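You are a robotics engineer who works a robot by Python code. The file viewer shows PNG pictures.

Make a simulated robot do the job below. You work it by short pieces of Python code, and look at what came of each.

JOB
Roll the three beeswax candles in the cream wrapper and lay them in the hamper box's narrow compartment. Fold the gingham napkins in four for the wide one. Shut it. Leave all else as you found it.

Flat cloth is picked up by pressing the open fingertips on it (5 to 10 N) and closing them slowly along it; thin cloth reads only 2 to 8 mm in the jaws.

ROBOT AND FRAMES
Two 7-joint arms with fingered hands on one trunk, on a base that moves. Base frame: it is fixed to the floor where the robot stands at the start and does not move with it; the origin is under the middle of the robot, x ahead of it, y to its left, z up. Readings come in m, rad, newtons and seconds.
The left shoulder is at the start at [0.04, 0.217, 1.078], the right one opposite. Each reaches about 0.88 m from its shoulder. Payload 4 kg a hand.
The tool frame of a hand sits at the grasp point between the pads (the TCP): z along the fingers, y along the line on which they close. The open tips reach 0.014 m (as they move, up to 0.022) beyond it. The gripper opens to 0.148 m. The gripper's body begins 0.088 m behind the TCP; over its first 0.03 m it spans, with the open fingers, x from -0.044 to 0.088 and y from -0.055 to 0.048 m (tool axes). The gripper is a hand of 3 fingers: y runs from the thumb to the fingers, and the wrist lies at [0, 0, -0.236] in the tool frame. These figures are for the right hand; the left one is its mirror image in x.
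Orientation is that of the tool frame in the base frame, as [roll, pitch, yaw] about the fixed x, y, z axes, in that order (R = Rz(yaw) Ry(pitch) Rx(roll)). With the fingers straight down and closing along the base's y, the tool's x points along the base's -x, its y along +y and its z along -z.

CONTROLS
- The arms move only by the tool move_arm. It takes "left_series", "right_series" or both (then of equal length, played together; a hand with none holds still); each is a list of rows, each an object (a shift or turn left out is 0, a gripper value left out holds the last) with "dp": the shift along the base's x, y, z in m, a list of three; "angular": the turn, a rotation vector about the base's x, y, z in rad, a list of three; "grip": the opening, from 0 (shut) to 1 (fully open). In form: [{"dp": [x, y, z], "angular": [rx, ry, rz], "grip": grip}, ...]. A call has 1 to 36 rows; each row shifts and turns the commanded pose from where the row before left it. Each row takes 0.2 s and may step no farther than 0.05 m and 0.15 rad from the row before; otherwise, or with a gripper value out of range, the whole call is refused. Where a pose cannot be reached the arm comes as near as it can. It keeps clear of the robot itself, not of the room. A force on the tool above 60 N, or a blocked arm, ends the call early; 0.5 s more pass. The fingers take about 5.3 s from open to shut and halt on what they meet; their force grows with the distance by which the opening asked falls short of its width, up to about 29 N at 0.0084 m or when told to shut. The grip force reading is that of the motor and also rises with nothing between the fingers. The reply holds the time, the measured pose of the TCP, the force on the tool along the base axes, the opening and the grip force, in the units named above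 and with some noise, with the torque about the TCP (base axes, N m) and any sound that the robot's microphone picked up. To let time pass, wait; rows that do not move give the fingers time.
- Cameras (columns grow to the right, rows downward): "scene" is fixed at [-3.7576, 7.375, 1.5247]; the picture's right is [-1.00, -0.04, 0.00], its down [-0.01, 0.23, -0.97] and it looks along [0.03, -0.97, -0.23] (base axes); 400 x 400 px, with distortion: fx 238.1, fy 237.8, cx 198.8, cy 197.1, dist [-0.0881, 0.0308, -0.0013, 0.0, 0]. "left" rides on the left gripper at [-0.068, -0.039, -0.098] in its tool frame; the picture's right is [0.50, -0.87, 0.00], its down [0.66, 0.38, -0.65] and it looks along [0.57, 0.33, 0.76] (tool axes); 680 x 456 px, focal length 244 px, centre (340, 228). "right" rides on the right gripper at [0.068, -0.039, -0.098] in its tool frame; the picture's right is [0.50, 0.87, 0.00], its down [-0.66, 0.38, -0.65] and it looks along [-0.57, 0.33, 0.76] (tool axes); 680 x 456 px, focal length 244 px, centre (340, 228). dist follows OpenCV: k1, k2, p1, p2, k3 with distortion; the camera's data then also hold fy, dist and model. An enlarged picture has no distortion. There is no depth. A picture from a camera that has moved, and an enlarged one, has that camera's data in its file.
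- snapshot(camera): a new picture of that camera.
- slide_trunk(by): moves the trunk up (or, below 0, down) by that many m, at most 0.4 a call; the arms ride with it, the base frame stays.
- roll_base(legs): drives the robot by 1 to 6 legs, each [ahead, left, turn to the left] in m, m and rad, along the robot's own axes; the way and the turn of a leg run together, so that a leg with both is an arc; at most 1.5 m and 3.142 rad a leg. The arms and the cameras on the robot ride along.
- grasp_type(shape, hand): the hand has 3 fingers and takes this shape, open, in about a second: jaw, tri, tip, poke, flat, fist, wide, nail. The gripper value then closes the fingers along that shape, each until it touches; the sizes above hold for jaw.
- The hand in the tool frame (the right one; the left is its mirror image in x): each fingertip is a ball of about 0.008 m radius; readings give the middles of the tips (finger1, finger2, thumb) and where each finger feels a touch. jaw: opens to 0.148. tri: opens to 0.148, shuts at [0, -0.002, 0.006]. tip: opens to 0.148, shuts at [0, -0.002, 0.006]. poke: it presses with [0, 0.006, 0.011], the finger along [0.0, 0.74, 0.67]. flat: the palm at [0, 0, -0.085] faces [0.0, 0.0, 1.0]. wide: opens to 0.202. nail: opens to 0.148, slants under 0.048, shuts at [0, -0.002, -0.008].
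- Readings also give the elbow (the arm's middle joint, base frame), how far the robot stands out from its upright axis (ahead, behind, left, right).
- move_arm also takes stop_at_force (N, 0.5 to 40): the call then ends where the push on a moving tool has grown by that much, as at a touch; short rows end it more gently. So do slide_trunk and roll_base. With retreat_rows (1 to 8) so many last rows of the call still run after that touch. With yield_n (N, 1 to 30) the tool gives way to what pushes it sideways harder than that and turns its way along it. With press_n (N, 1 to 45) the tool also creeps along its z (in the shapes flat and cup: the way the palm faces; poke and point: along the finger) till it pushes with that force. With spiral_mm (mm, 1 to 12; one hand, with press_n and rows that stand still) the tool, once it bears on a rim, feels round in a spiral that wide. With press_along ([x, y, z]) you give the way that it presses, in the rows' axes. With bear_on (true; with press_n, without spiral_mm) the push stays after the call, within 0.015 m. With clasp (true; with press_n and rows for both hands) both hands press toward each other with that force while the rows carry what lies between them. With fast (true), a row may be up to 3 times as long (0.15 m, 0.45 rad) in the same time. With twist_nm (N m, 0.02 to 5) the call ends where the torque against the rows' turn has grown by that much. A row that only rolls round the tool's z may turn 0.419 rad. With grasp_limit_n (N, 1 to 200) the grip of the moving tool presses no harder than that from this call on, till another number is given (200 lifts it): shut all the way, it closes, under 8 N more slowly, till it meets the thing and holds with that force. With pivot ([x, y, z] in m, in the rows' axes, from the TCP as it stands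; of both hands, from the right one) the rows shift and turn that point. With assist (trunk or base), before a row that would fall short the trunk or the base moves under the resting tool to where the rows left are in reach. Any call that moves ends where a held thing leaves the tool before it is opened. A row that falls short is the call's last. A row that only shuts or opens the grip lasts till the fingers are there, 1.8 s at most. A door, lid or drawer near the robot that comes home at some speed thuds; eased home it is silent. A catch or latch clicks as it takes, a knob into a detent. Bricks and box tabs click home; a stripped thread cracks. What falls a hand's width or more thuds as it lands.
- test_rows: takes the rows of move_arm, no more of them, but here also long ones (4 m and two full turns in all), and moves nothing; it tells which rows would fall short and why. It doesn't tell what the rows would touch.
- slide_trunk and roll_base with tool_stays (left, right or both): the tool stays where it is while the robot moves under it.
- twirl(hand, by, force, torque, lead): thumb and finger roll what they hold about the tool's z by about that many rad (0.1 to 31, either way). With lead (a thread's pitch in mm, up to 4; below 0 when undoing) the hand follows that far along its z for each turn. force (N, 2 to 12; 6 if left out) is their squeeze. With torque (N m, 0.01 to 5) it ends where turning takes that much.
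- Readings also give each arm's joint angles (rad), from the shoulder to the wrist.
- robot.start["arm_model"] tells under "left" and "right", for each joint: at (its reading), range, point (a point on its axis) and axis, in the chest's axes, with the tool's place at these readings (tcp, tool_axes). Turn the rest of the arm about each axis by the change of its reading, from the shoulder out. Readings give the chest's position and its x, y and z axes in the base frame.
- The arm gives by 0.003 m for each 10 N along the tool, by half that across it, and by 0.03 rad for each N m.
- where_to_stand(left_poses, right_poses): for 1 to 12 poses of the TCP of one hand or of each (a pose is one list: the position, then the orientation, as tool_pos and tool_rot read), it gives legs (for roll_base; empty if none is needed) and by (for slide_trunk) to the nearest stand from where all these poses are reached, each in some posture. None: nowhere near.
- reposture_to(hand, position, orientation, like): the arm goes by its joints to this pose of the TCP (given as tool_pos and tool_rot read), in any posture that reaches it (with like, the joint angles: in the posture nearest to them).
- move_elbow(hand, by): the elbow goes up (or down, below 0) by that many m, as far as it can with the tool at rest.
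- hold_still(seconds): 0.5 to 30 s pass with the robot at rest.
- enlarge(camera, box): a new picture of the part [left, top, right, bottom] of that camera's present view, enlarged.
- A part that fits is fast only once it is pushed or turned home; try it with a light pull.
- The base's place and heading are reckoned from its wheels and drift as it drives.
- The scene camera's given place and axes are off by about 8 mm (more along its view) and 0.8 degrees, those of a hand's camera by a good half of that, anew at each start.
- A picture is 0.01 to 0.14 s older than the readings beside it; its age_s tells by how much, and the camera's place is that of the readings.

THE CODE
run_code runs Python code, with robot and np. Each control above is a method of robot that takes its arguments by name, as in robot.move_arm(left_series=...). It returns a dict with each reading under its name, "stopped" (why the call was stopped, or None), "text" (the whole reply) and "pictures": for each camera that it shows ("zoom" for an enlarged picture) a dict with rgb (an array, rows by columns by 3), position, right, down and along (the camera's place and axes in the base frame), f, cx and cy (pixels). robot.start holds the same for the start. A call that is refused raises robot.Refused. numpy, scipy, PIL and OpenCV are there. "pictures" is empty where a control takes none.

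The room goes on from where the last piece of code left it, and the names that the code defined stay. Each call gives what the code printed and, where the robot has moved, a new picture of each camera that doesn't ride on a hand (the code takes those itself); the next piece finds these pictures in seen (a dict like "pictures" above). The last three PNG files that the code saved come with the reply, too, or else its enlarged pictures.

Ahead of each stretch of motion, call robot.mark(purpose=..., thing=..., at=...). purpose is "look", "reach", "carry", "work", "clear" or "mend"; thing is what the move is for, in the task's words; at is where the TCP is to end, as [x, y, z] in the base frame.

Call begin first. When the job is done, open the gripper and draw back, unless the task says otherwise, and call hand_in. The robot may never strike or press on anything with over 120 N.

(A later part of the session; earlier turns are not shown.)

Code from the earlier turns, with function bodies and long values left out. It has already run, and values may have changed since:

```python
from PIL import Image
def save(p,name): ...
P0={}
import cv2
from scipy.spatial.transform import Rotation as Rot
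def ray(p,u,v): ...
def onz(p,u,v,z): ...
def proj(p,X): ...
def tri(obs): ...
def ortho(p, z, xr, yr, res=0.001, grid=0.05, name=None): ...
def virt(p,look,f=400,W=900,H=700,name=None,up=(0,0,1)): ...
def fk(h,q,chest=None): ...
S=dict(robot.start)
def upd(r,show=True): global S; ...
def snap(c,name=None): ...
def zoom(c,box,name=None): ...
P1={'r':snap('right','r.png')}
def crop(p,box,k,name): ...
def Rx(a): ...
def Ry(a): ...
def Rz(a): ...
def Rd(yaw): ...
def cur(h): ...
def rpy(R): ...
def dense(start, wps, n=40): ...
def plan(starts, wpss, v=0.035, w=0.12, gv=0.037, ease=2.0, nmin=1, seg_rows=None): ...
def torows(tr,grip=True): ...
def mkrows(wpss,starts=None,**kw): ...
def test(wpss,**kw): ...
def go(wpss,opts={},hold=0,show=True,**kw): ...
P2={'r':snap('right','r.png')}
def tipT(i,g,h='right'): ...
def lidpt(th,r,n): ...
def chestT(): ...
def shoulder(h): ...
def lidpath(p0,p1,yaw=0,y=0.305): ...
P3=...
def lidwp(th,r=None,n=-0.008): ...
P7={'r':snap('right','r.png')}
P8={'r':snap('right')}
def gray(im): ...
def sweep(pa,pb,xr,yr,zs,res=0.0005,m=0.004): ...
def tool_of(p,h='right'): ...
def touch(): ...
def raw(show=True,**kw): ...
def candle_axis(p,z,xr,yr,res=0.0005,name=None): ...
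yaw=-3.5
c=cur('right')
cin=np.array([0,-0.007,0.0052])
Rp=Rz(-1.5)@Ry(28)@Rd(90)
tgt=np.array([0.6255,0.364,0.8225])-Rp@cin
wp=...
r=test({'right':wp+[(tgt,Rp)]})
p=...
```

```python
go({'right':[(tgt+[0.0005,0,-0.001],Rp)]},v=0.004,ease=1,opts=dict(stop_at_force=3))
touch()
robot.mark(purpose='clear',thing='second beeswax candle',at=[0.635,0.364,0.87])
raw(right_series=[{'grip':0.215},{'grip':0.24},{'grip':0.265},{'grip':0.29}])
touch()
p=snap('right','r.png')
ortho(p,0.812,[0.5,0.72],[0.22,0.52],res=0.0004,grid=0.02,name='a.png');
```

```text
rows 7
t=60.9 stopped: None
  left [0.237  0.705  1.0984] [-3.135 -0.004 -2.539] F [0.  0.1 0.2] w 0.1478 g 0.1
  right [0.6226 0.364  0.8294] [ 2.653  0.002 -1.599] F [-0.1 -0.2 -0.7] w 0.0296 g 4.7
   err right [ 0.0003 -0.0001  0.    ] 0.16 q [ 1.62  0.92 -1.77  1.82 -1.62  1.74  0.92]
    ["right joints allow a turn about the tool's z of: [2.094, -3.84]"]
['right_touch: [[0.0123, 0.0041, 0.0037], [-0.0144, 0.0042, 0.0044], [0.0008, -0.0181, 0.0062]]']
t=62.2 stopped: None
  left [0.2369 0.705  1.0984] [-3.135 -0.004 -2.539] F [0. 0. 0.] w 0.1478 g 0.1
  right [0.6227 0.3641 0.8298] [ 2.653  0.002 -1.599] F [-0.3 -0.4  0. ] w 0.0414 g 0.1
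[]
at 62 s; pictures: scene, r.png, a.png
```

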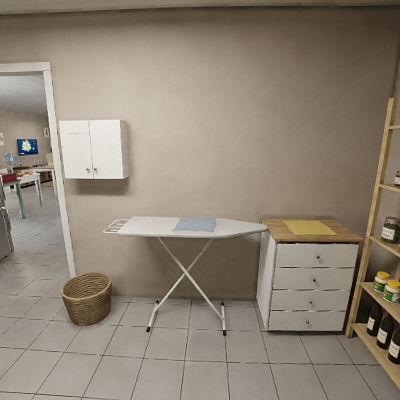

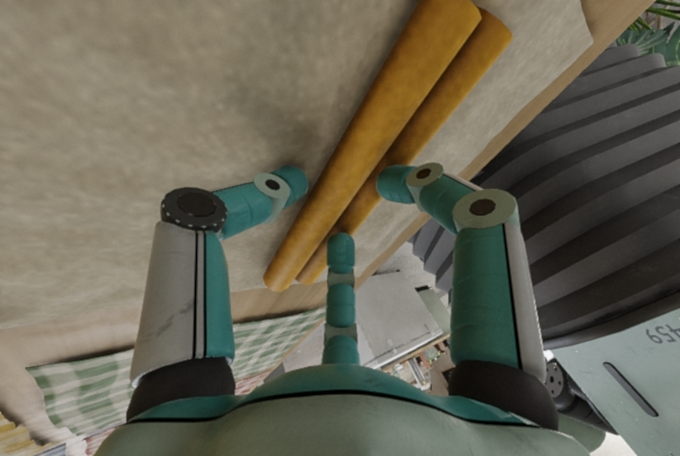

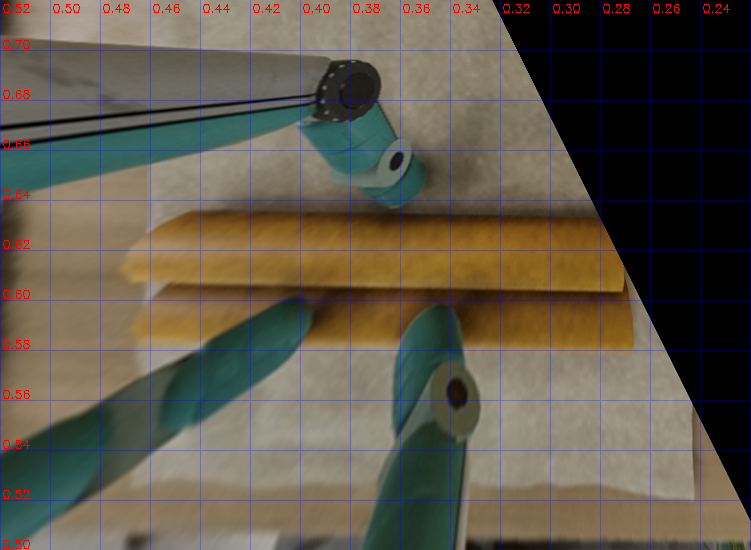

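```python
c=cur('right')
robot.mark(purpose='reach',thing='third beeswax candle',at=[0.862,-0.057,0.817])
wp=[(c[0]+[0.008,0,0.04],c[1],0.33),([0.67,0.22,0.93],Ry(10)@Rd(55),0.38),([0.79,0.0,0.93],Rd(5),0.38),([0.858,-0.055,0.87],Rd(-6.9),0.38)]
r=test({'right':wp+[([0.862,-0.057,0.817],Rd(-6.9))]})
if 'every row is in reach' in r['text']:
    go({'right':wp},v=0.04,w=0.13)
    p=snap('right','r.png')
    ortho(p,0.811,[0.74,1.0],[-0.15,0.05],res=0.0004,grid=0.02,name='a.png');
```

```text
rows 21 every row is in reach
right fingertips at the last pose, as now bent (base frame): [[0.837, -0.039, 0.811], [0.888, -0.046, 0.81], [0.858, -0.086, 0.811]]
rows 18
t=67.1 stopped: None
  left [0.2376 0.704  1.0987] [-3.136 -0.004 -2.54 ] F [0.2 0.4 0. ] w 0.1478 g 0.2
  right [ 0.8578 -0.0544  0.87  ] [ 3.142 -0.007  3.021] F [-0.2  0.8 -0.2] w 0.0545 g 0.0
   err right [-0.0002  0.0006  0.    ] 0.4 q [ 2.    1.47 -1.97  1.11 -2.2   1.98  1.27]
    ["right joints allow a turn about the tool's z of: [1.745, -4.189]"]
at 67 s; pictures: scene, r.png, a.png
```

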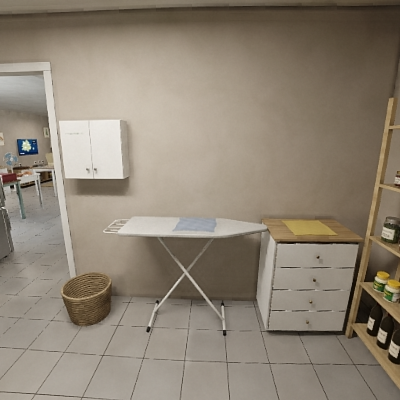

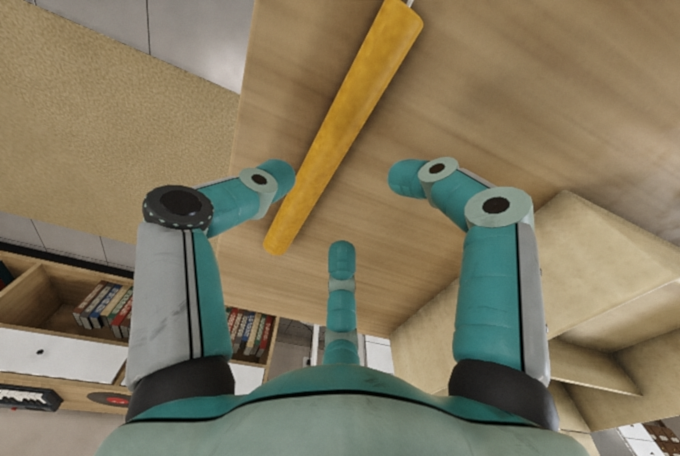

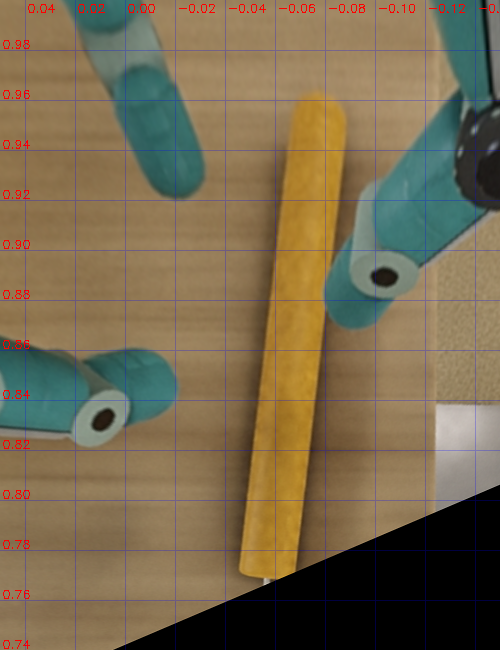

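```python
go({'right':[([0.862,-0.0607,0.84],Rd(-6.5),0.37),([0.862,-0.0607,0.8175],Rd(-6.5),0.33)]},v=0.015,show=False)
raw(right_series=[{'grip':0.27},{'grip':0.185},{}],grasp_limit_n=10)
touch();print(S['right_fingertips'])
c=cur('right')
if S['right_grasp_force']>4:
    cin=np.array([0,-0.007,c[0][2]-0.8115])
    Rp=Rd(88.5)
    tgt=np.array([0.609,0.364,0.8315])-Rp@cin
    wp=[(c[0]+[-0.005,0.0,0.06],c[1]),([0.70,0.07,0.945],Rd(25)),([0.62,0.28,0.93],Rd(72)),(tgt+[0,-0.003,0.035],Rp)]
    r=test({'right':wp+[(tgt,Rp)]})
    if 'every row is in reach' in r['text']:
        robot.mark(purpose='carry',thing='third beeswax candle',at=list(map(float,tgt)))
        go({'right':wp},v=0.03,w=0.11)
        touch();print(S['right_fingertips'])
        p=snap('right','r.png')
        ortho(p,0.812,[0.5,0.72],[0.22,0.52],res=0.0004,grid=0.02,name='a.png');
        ortho(p,0.8665,[0.5,0.72],[0.22,0.52],res=0.0004,grid=0.02,name='b.png');
```

```text
t=70.6 stopped: None
  left [0.2376 0.7039 1.0987] [-3.136 -0.004 -2.54 ] F [0.  0.5 0.1] w 0.1478 g 0.0
  right [ 0.8618 -0.0609  0.8173] [3.14 0.   3.03] F [-0.2  1.1  0.9] w 0.0312 g 9.7
['right_touch: [[0.0126, 0.0042, 0.0032], [-0.0134, 0.0045, 0.003], [-0.0002, -0.018, 0.0047]]']
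[[0.0128, 0.0112, 0.0026], [-0.0126, 0.0107, 0.0029], [-0.0002, -0.023, 0.0059]]
rows 21 every row is in reach
right fingertips at the last pose, as now bent (base frame): [[0.591, 0.351, 0.834], [0.591, 0.377, 0.834], [0.625, 0.363, 0.831]]
rows 23
t=76.4 stopped: None
  left [0.2369 0.705  1.0984] [-3.135 -0.004 -2.54 ] F [-0.1  0.4  0.2] w 0.1478 g 0.1
  right [0.6022 0.3605 0.8724] [-3.142 -0.004 -1.595] F [ 0.6  0.5 -0.4] w 0.0308 g 10.1
   err right [ 0.0002 -0.0007  0.0001] 0.26 q [ 1.82  0.89 -1.76  2.27 -2.01  1.78  1.44]
    ["right joints allow a turn about the tool's z of: [2.269, -4.538]"]
['right_touch: [[0.0121, 0.0047, 0.0032], [-0.0132, 0.0051, 0.0031], [0.0002, -0.0183, 0.005]]']
[[0.0118, 0.0108, 0.0034], [-0.0133, 0.0093, 0.0037], [0.0001, -0.0241, 0.0062]]
at 76 s; pictures: scene, r.png, a.png, b.png
```

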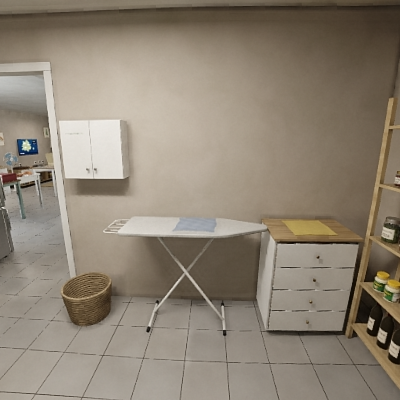

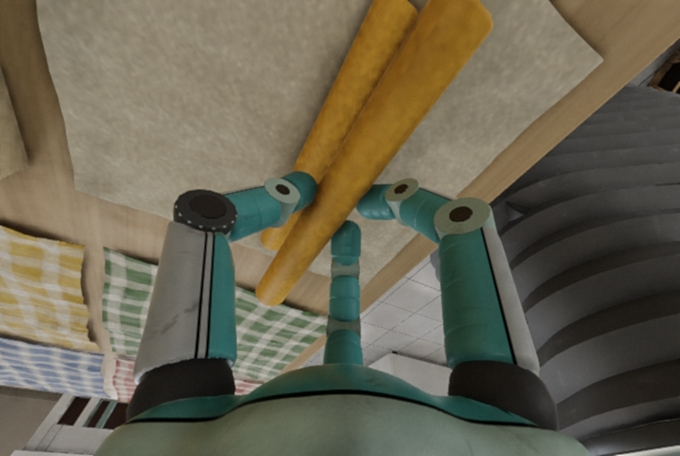

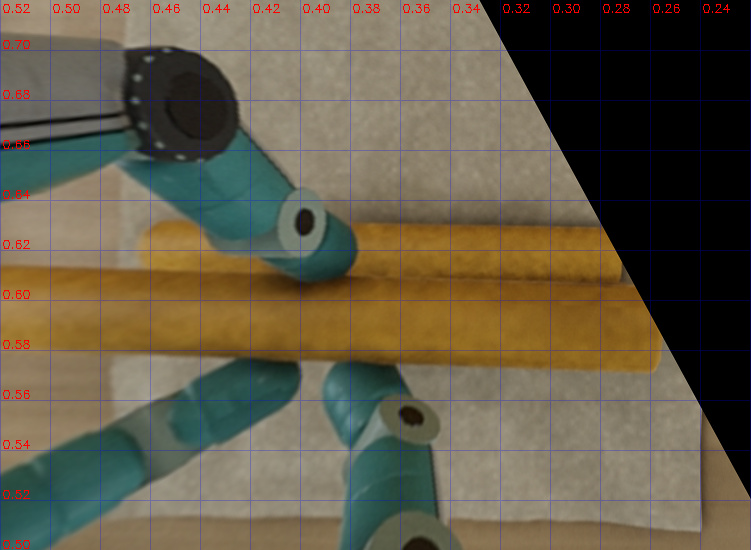

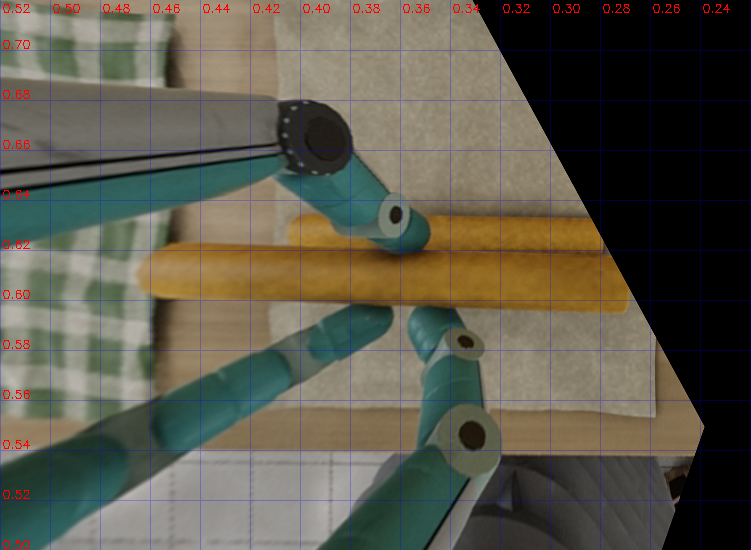

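```python
Rp=Rd(89)
go({'right':[([0.602,0.362,0.848],Rp)]},v=0.012,ease=1,show=False)
go({'right':[([0.602,0.362,0.8375],Rp)]},v=0.002,ease=0,opts=dict(stop_at_force=3))
touch()
robot.mark(purpose='clear',thing='third beeswax candle',at=[0.602,0.362,0.90])
raw(right_series=[{'grip':0.21},{'grip':0.235},{'grip':0.26},{'grip':0.29,'dp':[0,0,0.002]}])
touch()
p=snap('right','r.png')
ortho(p,0.82,[0.5,0.72],[0.22,0.52],res=0.0004,grid=0.02,name='a.png');
```

```text
rows 6
t=79.3 stopped: None
  left [0.2368 0.7051 1.0984] [-3.135 -0.004 -2.54 ] F [0.  0.4 0. ] w 0.1478 g 0.0
  right [0.6021 0.362  0.8375] [ 3.14   0.003 -1.588] F [-0.1  1.1  0.7] w 0.0308 g 10.1
   err right [0.0001 0.     0.    ] 0.2 q [ 1.74  0.89 -1.79  2.28 -2.08  1.72  1.47]
    ["right joints allow a turn about the tool's z of: [2.094, -4.538]"]
['right_touch: [[0.0123, 0.0048, 0.0035], [-0.0121, 0.0051, 0.0025], [-0.0002, -0.018, 0.0055]]']
t=81.0 stopped: None
  left [0.2368 0.7051 1.0984] [-3.135 -0.004 -2.54 ] F [0.2 0.5 0. ] w 0.1478 g 0.0
  right [0.6018 0.3615 0.8393] [ 3.14   0.002 -1.588] F [-0.2  0.9  0.3] w 0.0422 g 0.0
[]
at 81 s; pictures: scene, r.png, a.png
```

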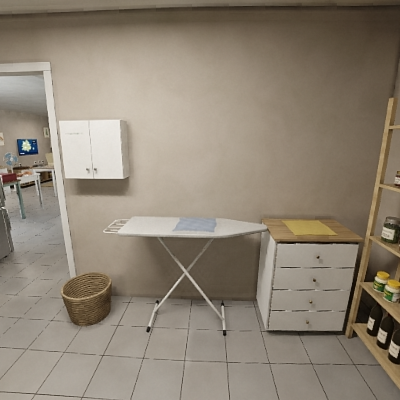

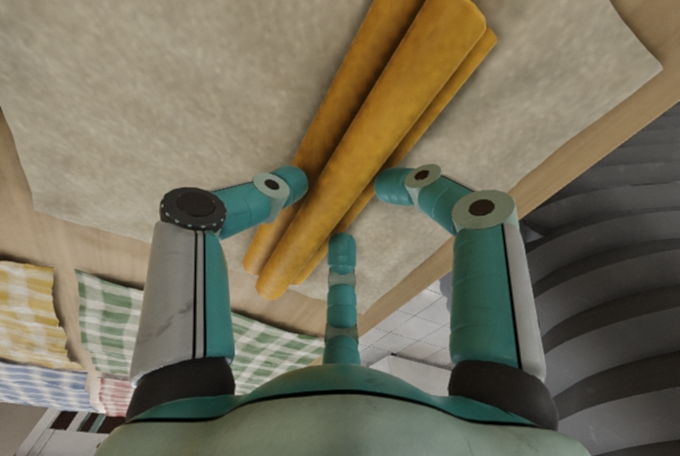

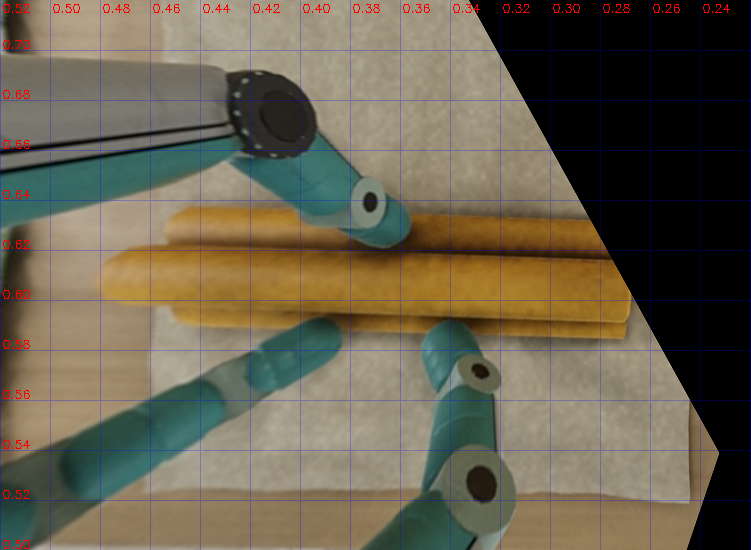

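```python
def leg_to(x,y,th):
    x0,y0,t0=S['robot x, y, heading'];d=th-t0
    v=np.array([[np.cos(t0),np.sin(t0)],[-np.sin(t0),np.cos(t0)]])@np.array([x-x0,y-y0])
    if abs(d)>1e-3:
        A=np.array([[np.sin(d),-(1-np.cos(d))],[1-np.cos(d),np.sin(d)]])/d;v=np.linalg.solve(A,v)
    return [float(v[0]),float(v[1]),float(d)]
def RH(h,yaw): return Rd(yaw) if h=='right' else Rd(180-yaw)
robot.mark(purpose='clear',thing='beeswax candles',at=[0.585,0.37,0.96])
c=cur('right')
go({'right':[(c[0]+[0,0,0.035],c[1],0.29),([0.585,0.39,0.96],Rd(68),0.29)]},v=0.035)
robot.mark(purpose='reach',thing='cream wrapper',at=[0.52,0.257,0.90])
r=upd(robot.roll_base(legs=[leg_to(0.12,0.362,0)]))
print(S['robot x, y, heading'])
wp={'right':[([0.52,0.257,0.90],RH('right',30),0.27)],'left':[([0.52,0.467,0.90],RH('left',30),0.27)]}
test(wp);
```

```text
rows 7
t=82.8 stopped: None
  left [0.2367 0.7053 1.0983] [-3.135 -0.004 -2.54 ] F [0.2 0.1 0.1] w 0.1478 g 0.2
  right [0.585  0.3904 0.9609] [-3.14  -0.005 -1.957] F [ 0.   0.9 -0.3] w 0.0426 g 0.0
   err right [0.     0.0004 0.0009] 0.33 q [ 1.97  0.78 -1.64  2.18 -1.84  1.93  1.76]
    ["right joints allow a turn about the tool's z of: [1.745, -4.712]"]
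t=84.9 stopped: None
  left [0.3906 0.6359 1.0982] [-3.135 -0.004  3.142] F [-0.2  0.5 -0.4] w 0.1478 g 0.0
  right [0.4997 0.1793 0.96  ] [-3.14  -0.005 -2.557] F [0.6 0.3 0. ] w 0.0426 g 0.0
[0.1205, 0.3647, -0.007]
rows 24 every row is in reach
left fingertips at the last pose, as now bent (base frame): [[0.437, 0.466, 0.895], [0.56, 0.395, 0.895], [0.56, 0.537, 0.895]]
right fingertips at the last pose, as now bent (base frame): [[0.49, 0.257, 0.895], [0.533, 0.282, 0.895], [0.533, 0.231, 0.895]]
at 85 s; pictures: scene
```

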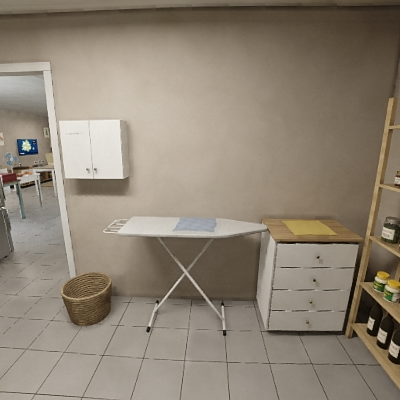

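```python
go(wp,v=0.04,w=0.13)
print(S['left_fingertips'],S['right_fingertips'],S['left_elbow'],S['right_elbow'])
PW={'l':snap('left','l.png'),'r':snap('right','r.png')}
a=ortho(PW['l'],0.802,[0.44,0.82],[0.18,0.56],res=0.0006,grid=0.02)
b=ortho(PW['r'],0.802,[0.44,0.82],[0.18,0.56],res=0.0006,grid=0.02)
Image.fromarray(np.hstack([a,b])).save('o.png')
```

```text
rows 23
t=90.6 stopped: None
  left [0.5191 0.4679 0.9015] [-3.138  0.002 -0.527] F [0.4 0.6 0.1] w 0.0395 g 0.2
  right [0.52   0.2567 0.8992] [-3.14   0.004 -2.618] F [0.  0.2 0.5] w 0.0412 g 0.1
   err right [ 0.     -0.0003 -0.0008] 0.25 q [ 1.8   0.56 -1.65  2.12 -1.96  1.82  2.02]
   err left [-0.0009  0.0009  0.0015] 0.31 q [ 1.64  0.54 -1.44  2.11 -2.14  2.08  1.92]
    ["left joints allow a turn about the tool's z of: [5.061, -1.571]", "right joints allow a turn about the tool's z of: [1.047, -5.061]"]
[[-0.024, 0.0139, 0.0068], [0.0243, 0.0137, 0.0065], [-0.0005, -0.0279, 0.0063]] [[0.0252, 0.0147, 0.0058], [-0.0253, 0.0139, 0.0064], [-0.0013, -0.0282, 0.006]] [0.488, 0.743, 1.105] [0.478, -0.02, 1.149]
at 91 s; pictures: scene, l.png, r.png, o.png
```

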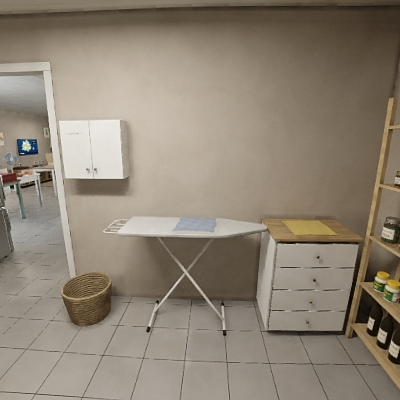

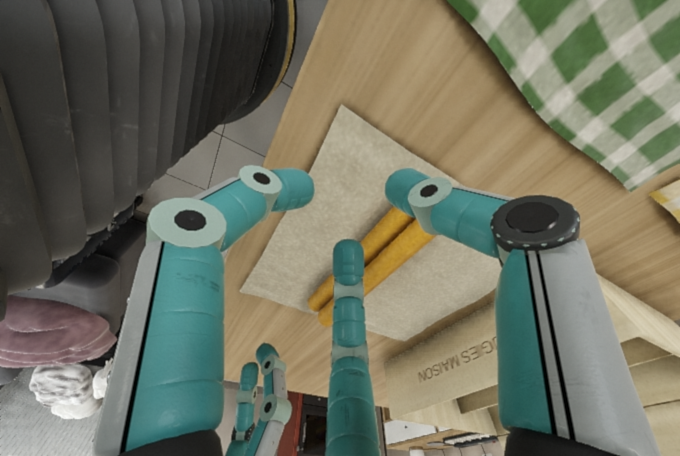

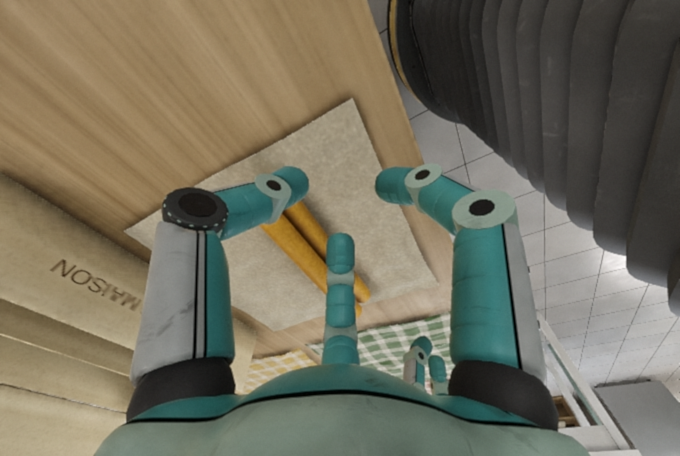

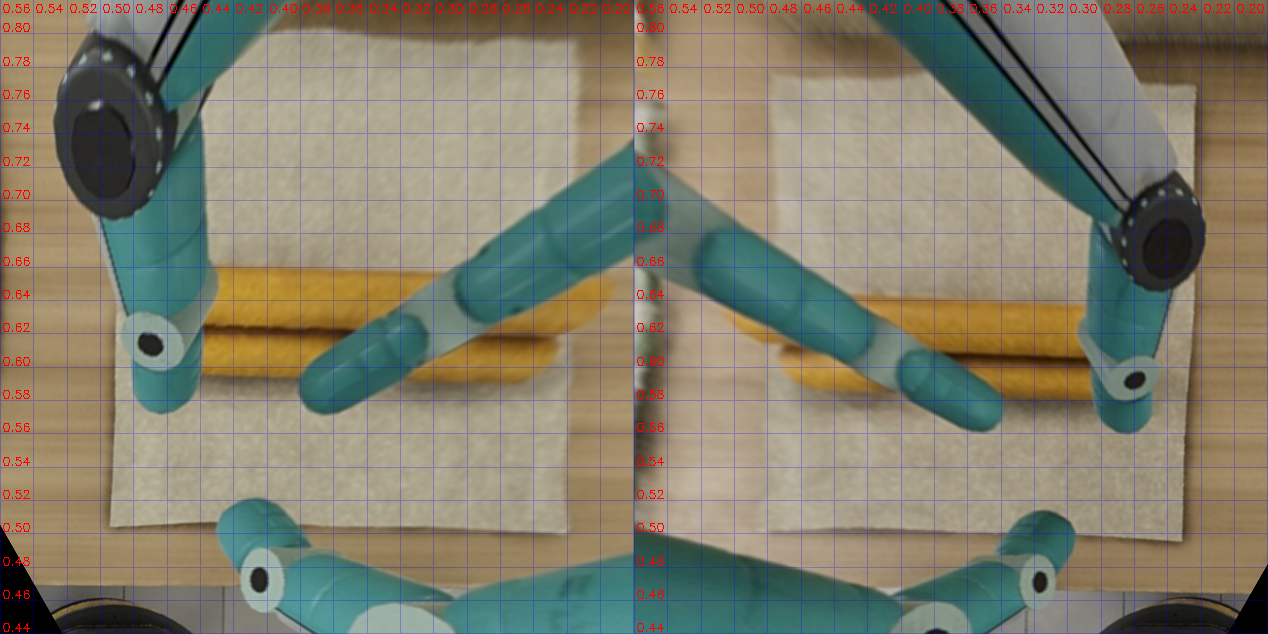

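```python
PW['lz']=zoom('left',[130,90,600,405],'l.png');PW['rz']=zoom('right',[100,80,570,395],'r.png')
def dot(p,u,v,rad):
    g=cv2.cvtColor(p['rgb'].astype(np.uint8),cv2.COLOR_RGB2HSV)[...,2].astype(float)
    u0,v0=int(u-rad),int(v-rad);w=g[v0:v0+2*rad+1,u0:u0+2*rad+1]
    c=w[rad-1:rad+2,rad-1:rad+2].mean();thr=c+0.5*(np.percentile(w,85)-c)
    n,lab=cv2.connectedComponents((w<thr).astype(np.uint8));m=lab==lab[rad,rad];rr,cc=np.nonzero(m)
    return (u0+cc.mean()+0.5,v0+rr.mean()+0.5,m.sum())
for k,pts in [('l',[(260,178,14),(189,220,24),(429,191,14)]),('r',[(273,185,14),(422,174,14),(482,208,22)])]:
    print(k,[np.round(dot(PW[k],*q),1) for q in pts])
for k,pts in [('l',[(143,140,22),(119,216,30),(565,136,22)]),('r',[(166,139,20),(516,140,20),(533,203,26)])]:
    print(k,[np.round(dot(P0[k],*q),1) for q in pts])
```

```text
l [array([261.8, 178.4, 142. ]), array([190.4, 220.5, 521. ]), array([428.8, 190.9, 162. ])]
r [array([274. , 185.4, 113. ]), array([422.1, 175. , 104. ]), array([481.8, 207.6, 334. ])]
l [array([146.8, 139.8, 278. ]), array([119.1, 217.5, 824. ]), array([564.8, 136. , 295. ])]
r [array([166.3, 139.4, 165. ]), array([516.7, 140.8, 171. ]), array([533.4, 203.5, 470. ])]
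at 91 s; pictures: l.png, r.png
```

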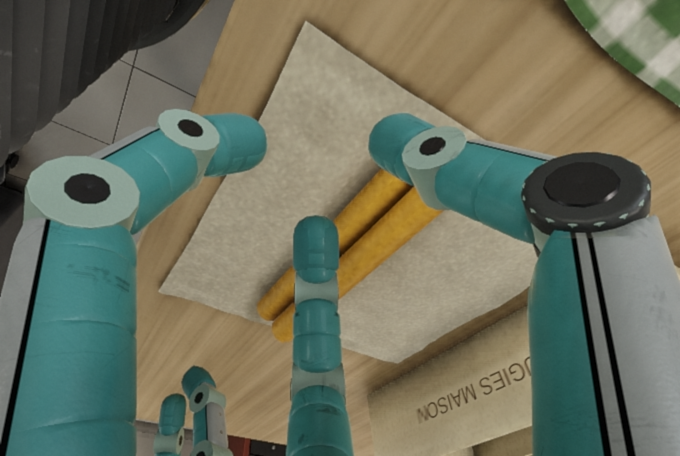

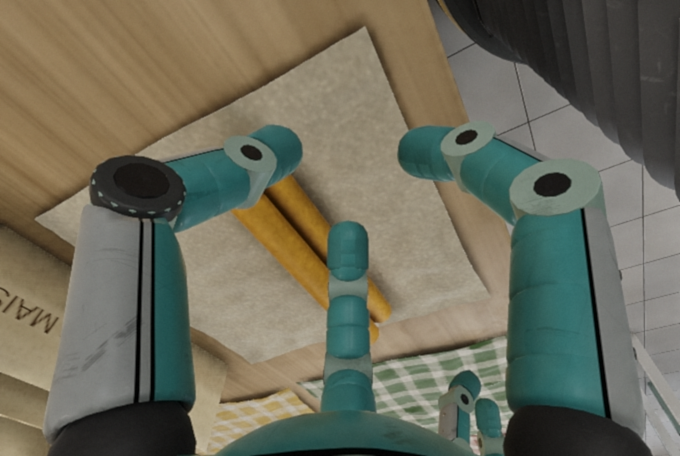

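```python
from scipy.optimize import least_squares
def corr(p,d):
    B=np.array([p['right'],p['down'],p['along']]).T
    B2=B@Rot.from_rotvec(d[3:]).as_matrix()
    q=dict(p);q['position']=np.array(p['position'])+B@d[:3];q['right'],q['down'],q['along']=B2.T
    return q
def toolcam(p,h):
    q=dict(p);s=1 if h=='right' else -1
    q['position']=np.array([s*0.068,-0.039,-0.0975]);q['right']=np.array([0.5,s*0.866,0]);q['down']=np.array([-s*0.6554,0.3782,-0.6537]);q['along']=np.array([-s*0.5663,0.3268,0.7567]);return q
for h,k in(('left','l'),('right','r')):
    q=tool_of(PW[k],h);print(h,q['position'],q['right'],q['down'],q['along'])
FO=[('left',PW['l'],1,'d','f',261.8,178.4),('left',PW['l'],1,'k','f',190.4,220.5),('left',PW['l'],1,'d','t',428.8,190.9),
('right',PW['r'],1,'d','t',274,185.4),('right',PW['r'],1,'d','f',422.1,175),('right',PW['r'],1,'k','f',481.8,207.6),
('left',P0['l'],0,'d','f',146.8,139.8),('left',P0['l'],0,'k','f',119.1,217.5),('left',P0['l'],0,'d','t',564.8,136),
('right',P0['r'],0,'d','t',166.3,139.4),('right',P0['r'],0,'d','f',516.7,140.8),('right',P0['r'],0,'k','f',533.4,203.5)]
TO=[('left',PW['lz'],S['left_fingertips'][0],238,142),('left',PW['lz'],S['left_fingertips'][2],398,143),('left',PW['lz'],S['left_fingertips'][1],316,238),
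('right',PW['rz'],S['right_fingertips'][2],277,150),('right',PW['rz'],S['right_fingertips'][0],423,152),('right',PW['rz'],S['right_fingertips'][1],348,241)]
pts0={'nl':[0.5,0.494,0.8025],'nr':[0.497,0.234,0.8025],'fr':[0.777,0.229,0.8025],'fl':[0.78,0.488,0.8025],'g':[0.49,0.575,0.803],'wick':[0.767,-0.054,0.8115],'t1':[0.792,0.3275,0.894],'t2':[0.808,0.3275,0.894],'t3':[0.805,0.28,0.895]}
WO=[('left',PW['lz'],3,'nl',306,19),('left',PW['lz'],3,'nr',158,291),('left',PW['lz'],3,'fr',400,364),
('right',PW['rz'],3,'nr',365,26),('right',PW['rz'],3,'nl',489,293),('right',PW['rz'],3,'fr',34,219),('right',PW['rz'],3,'fl',253,364),
('right',P0['b'],0,'nr',251,38),('right',P0['b'],0,'fr',83,208),('right',P0['b'],0,'fl',254,274),
('right',P1['r'],1,'nr',304.5,8),('right',P1['box'],1,'fr',266,67),('right',P1['box'],1,'fl',556,199),('right',P1['r'],1,'nl',447.5,118),
('right',P2['r'],2,'nl',321,60),('left',P0['lz'],0,'g',136,122),('right',P2['r'],2,'g',353,110),
('right',P7['cand'],2,'wick',257,54),('right',P8['z'],2,'wick',223.5,261),('right',P1['cand'],1,'wick',139,168),
('right',P3['tab'],2,'t1',318,415),('right',P1['tab'],1,'t1',448,315),('right',P3['tab'],2,'t2',265,405),('right',P1['tab'],1,'t2',422,362),('right',P3['tab'],2,'t3',74,168),('right',P1['tab'],1,'t3',207,277)]
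keys=list(pts0)
def unpack(x):
    return {'left':x[0:6],'right':x[6:12]},x[12:20].reshape(2,2,2),x[20:22],np.r_[x[22:31],0,0,0].reshape(4,3),x[31:].reshape(-1,3)
def resid(x):
    D,F,H,Bo,Pt=unpack(x);r=[]
    for h in D: r+=list(D[h][:3]/0.006)+list(D[h][3:]/0.008)
    for h,p,s,j,f,u,v in FO:
        ji=0 if j=='d' else 1;rr,z=F[s,ji];hw=H[ji]
        X=np.array([hw,-rr,z]) if f=='t' else np.array([0.866*rr+0.5*hw,0.5*rr-0.866*hw,z])
        if h=='left':X[0]*=-1
        r+=list((proj(corr(toolcam(p,h),D[h]),X)[0]-[u,v])/1.5)
    r+=list((H-0.009)/0.003)
    for h,p,X,u,v in TO: r+=list((proj(corr(toolcam(p,h),D[h]),X)[0]-[u,v])/2.5)
    for h,p,s,k,u,v in WO:
        X=Pt[keys.index(k)].copy();b=Bo[s];c0=np.array([0.15,0.3,0]);X=Rz(np.degrees(b[2]))@(X-c0)+c0+[b[0],b[1],0]
        uv,dep=proj(corr(p,D[h]),X);sg=np.hypot(0.8*max(1,p['f']/400),p['f']*0.0012/dep)
        r+=list((uv-[u,v])/sg)
    r+=list((Bo[:3]/[0.004,0.004,0.006]).ravel())
    for i,k in enumerate(keys): r.append((Pt[i,2]-pts0[k][2])/(0.001 if k[0]!='t' else 0.02))
    return np.array(r)
x0=np.r_[np.zeros(12),[0.075,-0.012,0.065,-0.045,0.035,-0.01,0.06,-0.04],[0.009,0.009],np.zeros(9),np.array([pts0[k] for k in keys]).ravel()]
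sol=least_squares(resid,x0,x_scale=0.003)
D,F,H,Bo,Pt=unpack(sol.x);print('rms',np.sqrt(np.mean(sol.fun**2)),np.abs(sol.fun).max());print(D,F,H,Bo,dict(zip(keys,Pt)),sep='\n')
CAL={h:D[h].copy() for h in D}
def snap(c,name=None):
    p=corr(robot.snapshot(camera=c)['pictures'][c],CAL[c])
    if name: save(p,name)
    return p
def zoom(c,box,name=None):
    p=corr(robot.enlarge(camera=c,box=[int(round(b)) for b in box])['pictures']['zoom'],CAL[c])
    if name: save(p,name)
    return p
def both(z,xr,yr,res=0.0006,grid=0.02,name='o.png',ps=None):
    ps=ps or {'left':snap('left'),'right':snap('right')}
    Image.fromarray(np.hstack([ortho(ps[h],z,xr,yr,res,grid) for h in ps])).save(name);return ps
both(0.8025,[0.44,0.82],[0.18,0.56]);
```

```text
left [-0.0685 -0.0387 -0.0979] [ 0.5006 -0.8657 -0.0003] [ 0.6545  0.3786 -0.6546] [0.5667 0.3274 0.7561]
right [ 0.0675 -0.0385 -0.097 ] [0.5006 0.8658 0.0003] [-0.6553  0.3791 -0.6533] [-0.5657  0.3268  0.7571]
rms 1.1364165098680754 4.1658657687669916
{'left': array([-0.002 , -0.0013,  0.0105,  0.0023, -0.0133, -0.0046]), 'right': array([-0.0015,  0.0034, -0.0035,  0.0028, -0.0026, -0.0022])}
[[[ 0.0775 -0.0147]
  [ 0.0648 -0.0466]]

 [[ 0.0399 -0.0104]
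  [ 0.0531 -0.0404]]]
[0.0071 0.0078]
[[0.0004 0.002  0.0011]
 [0.0009 0.0026 0.0007]
 [0.0007 0.0033 0.0035]
 [0.     0.     0.    ]]
{'nl': array([0.5029, 0.4893, 0.8013]), 'nr': array([0.4973, 0.2306, 0.8035]), 'fr': array([0.7785, 0.2239, 0.8023]), 'fl': array([0.7818, 0.4843, 0.8024]), 'g': array([0.4878, 0.5704, 0.8029]), 'wick': array([ 0.7671, -0.0615,  0.811 ]), 't1': array([0.7925, 0.3228, 0.897 ]), 't2': array([0.8086, 0.3227, 0.897 ]), 't3': array([0.8072, 0.275 , 0.8972])}
at 91 s; pictures: o.png
```

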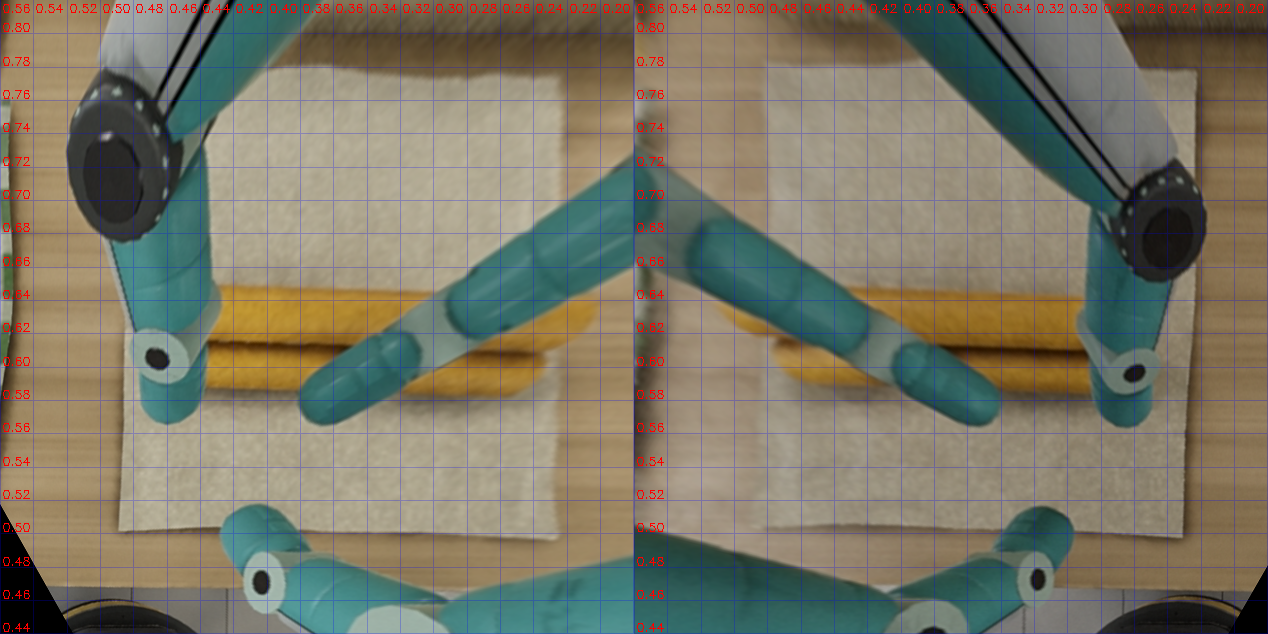

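```python
robot.mark(purpose='reach',thing='cream wrapper',at=[0.498,0.267,0.817])
yaw=-1.3
RL=Rz(yaw)@RH('left',30);RR=Rz(yaw)@RH('right',30)
go({'right':[([0.498,0.2665,0.845],RR),([0.498,0.2665,0.8195],RR)],'left':[([0.503,0.453,0.845],RL),([0.503,0.453,0.8195],RL)]},v=0.02,show=False)
raw(left_series=[{}]*5,right_series=[{}]*5,press_n=7,grasp_limit_n=200)
touch()
ps=both(0.8025,[0.44,0.68],[0.18,0.54],res=0.0006)
```

```text
t=93.7 stopped: None
  left [0.5024 0.4526 0.8152] [ 3.14  -0.002 -0.545] F [0.8 0.5 8.1] w 0.0401 g 0.1
  right [0.4981 0.2668 0.8152] [-3.14   0.    -2.639] F [ 0.8 -0.2  8.6] w 0.0414 g 0.0
['left_touch: [[-0.0229, 0.0144, 0.0147], -, -]']
at 94 s; pictures: scene, o.png
```

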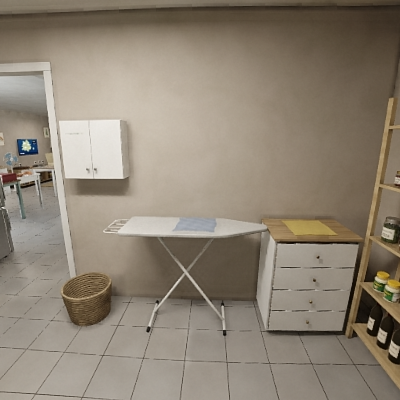

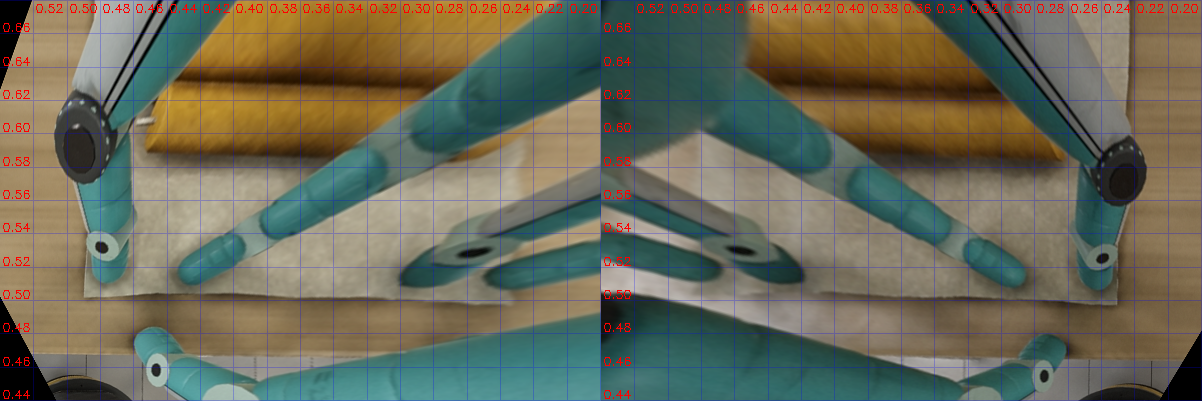

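```python
robot.mark(purpose='work',thing='cream wrapper',at=[0.508,0.283,0.816])
n=7
gs=np.linspace(0.27,0,n+1)[1:]
L=[{'dp':[0.010/n,-0.0165/n,0],'grip':float(g)} for g in gs]+[{}]*2
R_=[{'dp':[0.010/n,0.0165/n,0],'grip':float(g)} for g in gs]+[{}]*2
raw(left_series=L,right_series=R_,press_n=7)
touch();print(S['left_fingertips'],S['right_fingertips'])
a=zoom('left',[220,120,460,300]);b=zoom('right',[220,120,460,300])
Image.fromarray(np.hstack([a['rgb'],b['rgb']])).save('a.png')
ps=both(0.8025,[0.44,0.68],[0.18,0.54],res=0.0006)
```

```text
t=95.7 stopped: None
  left [0.5126 0.4362 0.8118] [ 3.14   0.    -0.545] F [0.  1.9 4.5] w 0.0106 g 29.4
  right [0.5078 0.2834 0.8119] [ 3.142 -0.004 -2.639] F [ 0.1 -0.3  5. ] w 0.0089 g 28.7
[]
[[-0.0048, 0.0037, 0.0019], [0.0059, 0.0039, 0.0024], [-0.0001, -0.0044, 0.0026]] [[0.0059, 0.0031, 0.0015], [-0.0042, 0.004, 0.0015], [0.0002, -0.005, 0.0022]]
at 96 s; pictures: scene, a.png, o.png
```

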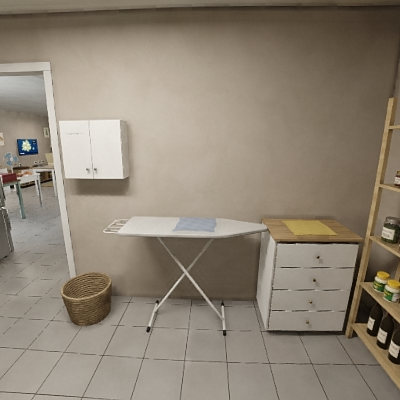

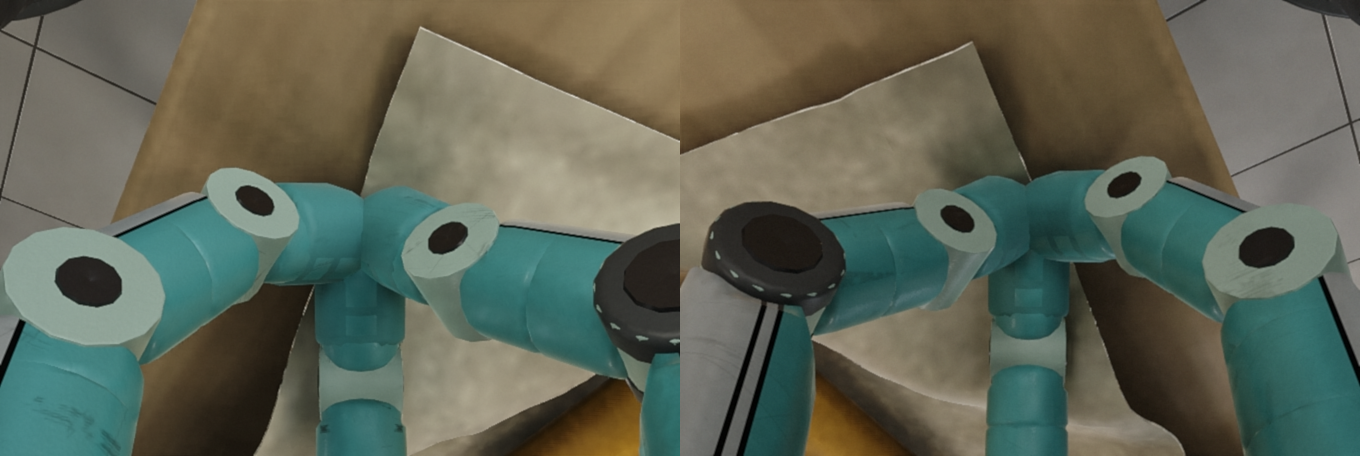

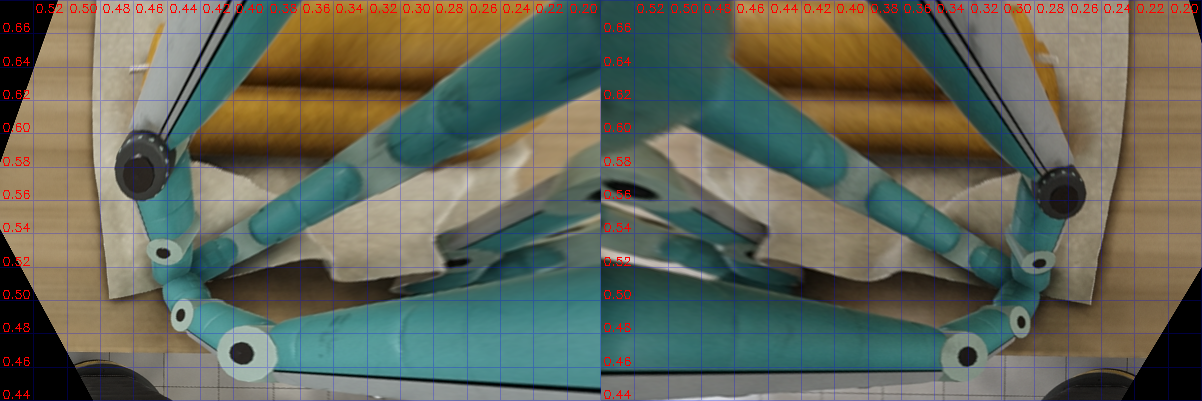

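```python
raw(left_series=[{'dp':[0.001,0.001,0.005]}]*4,right_series=[{'dp':[0.001,-0.001,0.005]}]*4)
touch();print(S['left_fingertips'],S['right_fingertips'])
a=zoom('left',[190,90,490,320]);b=zoom('right',[190,90,490,320])
Image.fromarray(np.hstack([a['rgb'],b['rgb']])).save('a.png')
ps=both(0.8025,[0.44,0.68],[0.18,0.54],res=0.0006)
a=virt(ps['left'],[0.53,0.29,0.81],f=500,W=680,H=450);b=virt(ps['right'],[0.53,0.43,0.81],f=500,W=680,H=450)
Image.fromarray(np.hstack([a['rgb'],b['rgb']])).save('v.png')
```

```text
t=96.8 stopped: stopped in row 4 (left hand): the held thing left the tool; the commanded pose is now the measured one
  left [0.5157 0.4391 0.8257] [ 3.138  0.    -0.546] F [ 0.3 -0.3 -0.4] w 0.0021 g 0.0
  right [0.5108 0.2807 0.826 ] [ 3.14  -0.004 -2.637] F [ 0.1  0.8 -0.1] w 0.0 g 2.6
    ['stopped in row 4 (left hand): the held thing left the tool; the commanded pose is now the measured one']
[]
[[-0.0084, 0.0037, 0.0058], [0.0075, 0.0056, 0.0055], [-0.0003, -0.0092, 0.0061]] [[0.0085, 0.0046, 0.0062], [-0.0079, 0.0041, 0.0058], [0.0009, -0.0087, 0.006]]
at 97 s; pictures: scene, a.png, o.png, v.png
```

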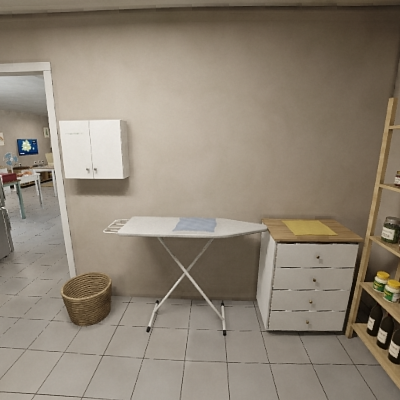

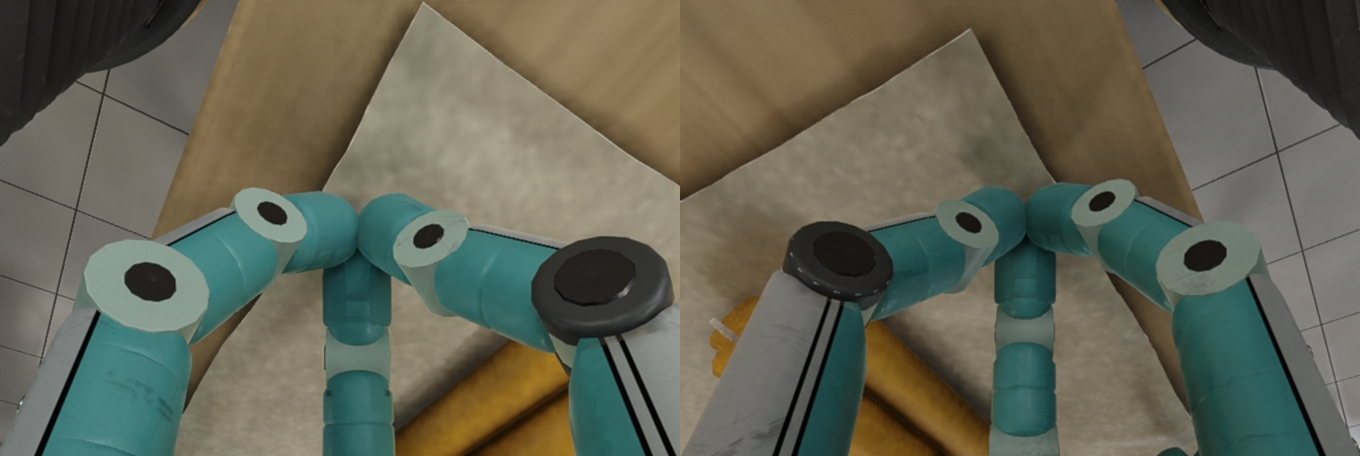

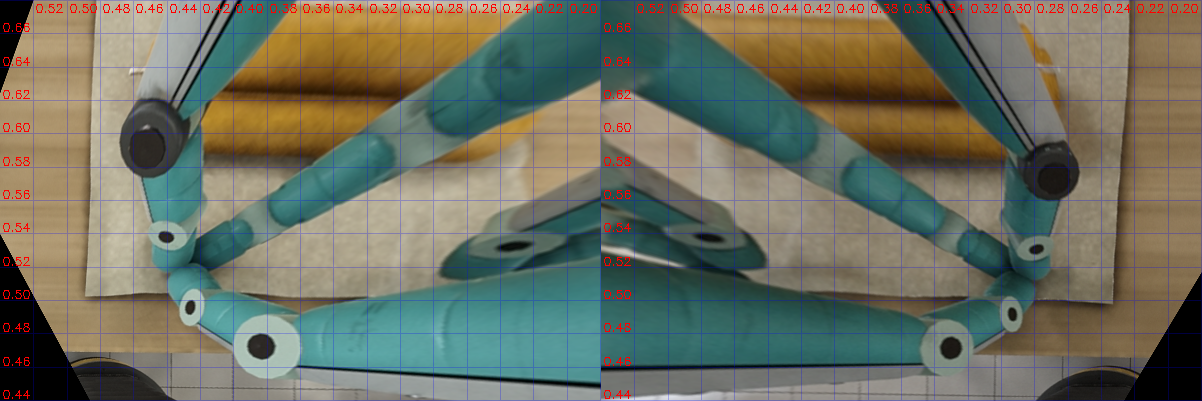

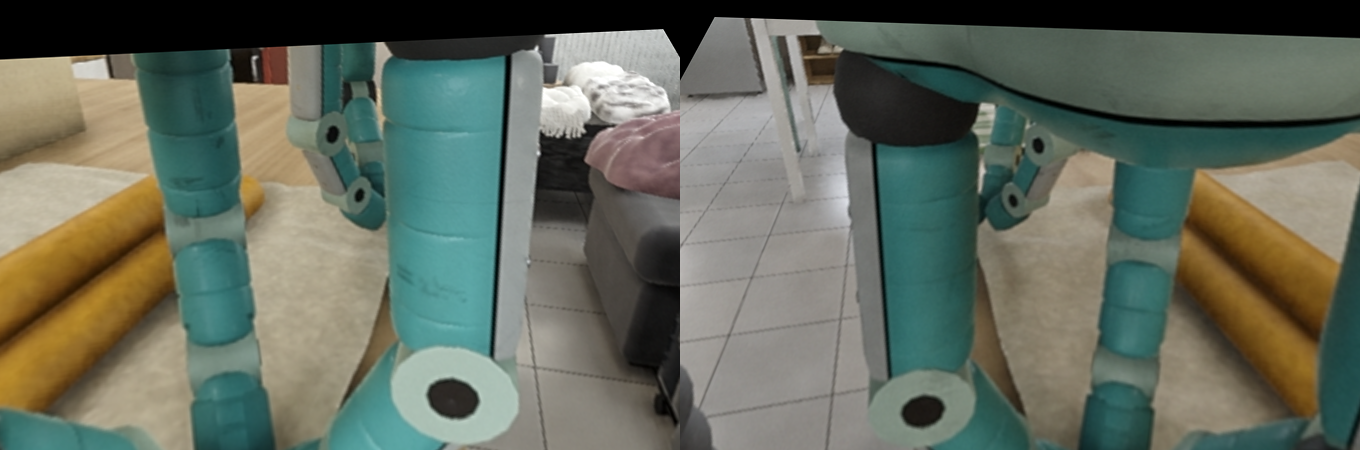

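```python
robot.mark(purpose='work',thing='cream wrapper',at=[0.479,0.27,0.816])
go({'right':[([0.535,0.272,0.828],RR,0.04),([0.549,0.268,0.8195],RR,0.04)],'left':[([0.539,0.447,0.828],RL,0.04),([0.553,0.451,0.8195],RL,0.04)]},v=0.015,show=False)
raw(left_series=[{}]*4,right_series=[{}]*4,press_n=4,show=False)
print(S['left_contact_force'],S['right_contact_force'],S['left_tool_pos'],S['right_tool_pos'])
w=np.array([1,2,3,4,4,4,4,4,4,4,3,2,1.]);w/=w.sum()
raw(left_series=[{'dp':[-0.072*k,0,0]} for k in w],right_series=[{'dp':[-0.068*k,0,0]} for k in w],press_n=4)
ps=both(0.8025,[0.38,0.74],[0.18,0.54],res=0.0006)
save(ps['left'],'l.png');save(ps['right'],'r.png')
```

```text
[0.6, 0.1, 2.2] [0.0, 1.1, 3.6] [0.5532, 0.4507, 0.8156] [0.549, 0.2679, 0.8156]
t=102.7 stopped: None
  left [0.4816 0.4511 0.8154] [ 3.14  -0.002 -0.544] F [1.  0.1 2.9] w 0.0065 g 0.1
  right [0.4817 0.2681 0.8154] [-3.14   0.003 -2.639] F [2.4 0.8 3. ] w 0.0065 g 0.0
at 103 s; pictures: scene, o.png, l.png, r.png
```

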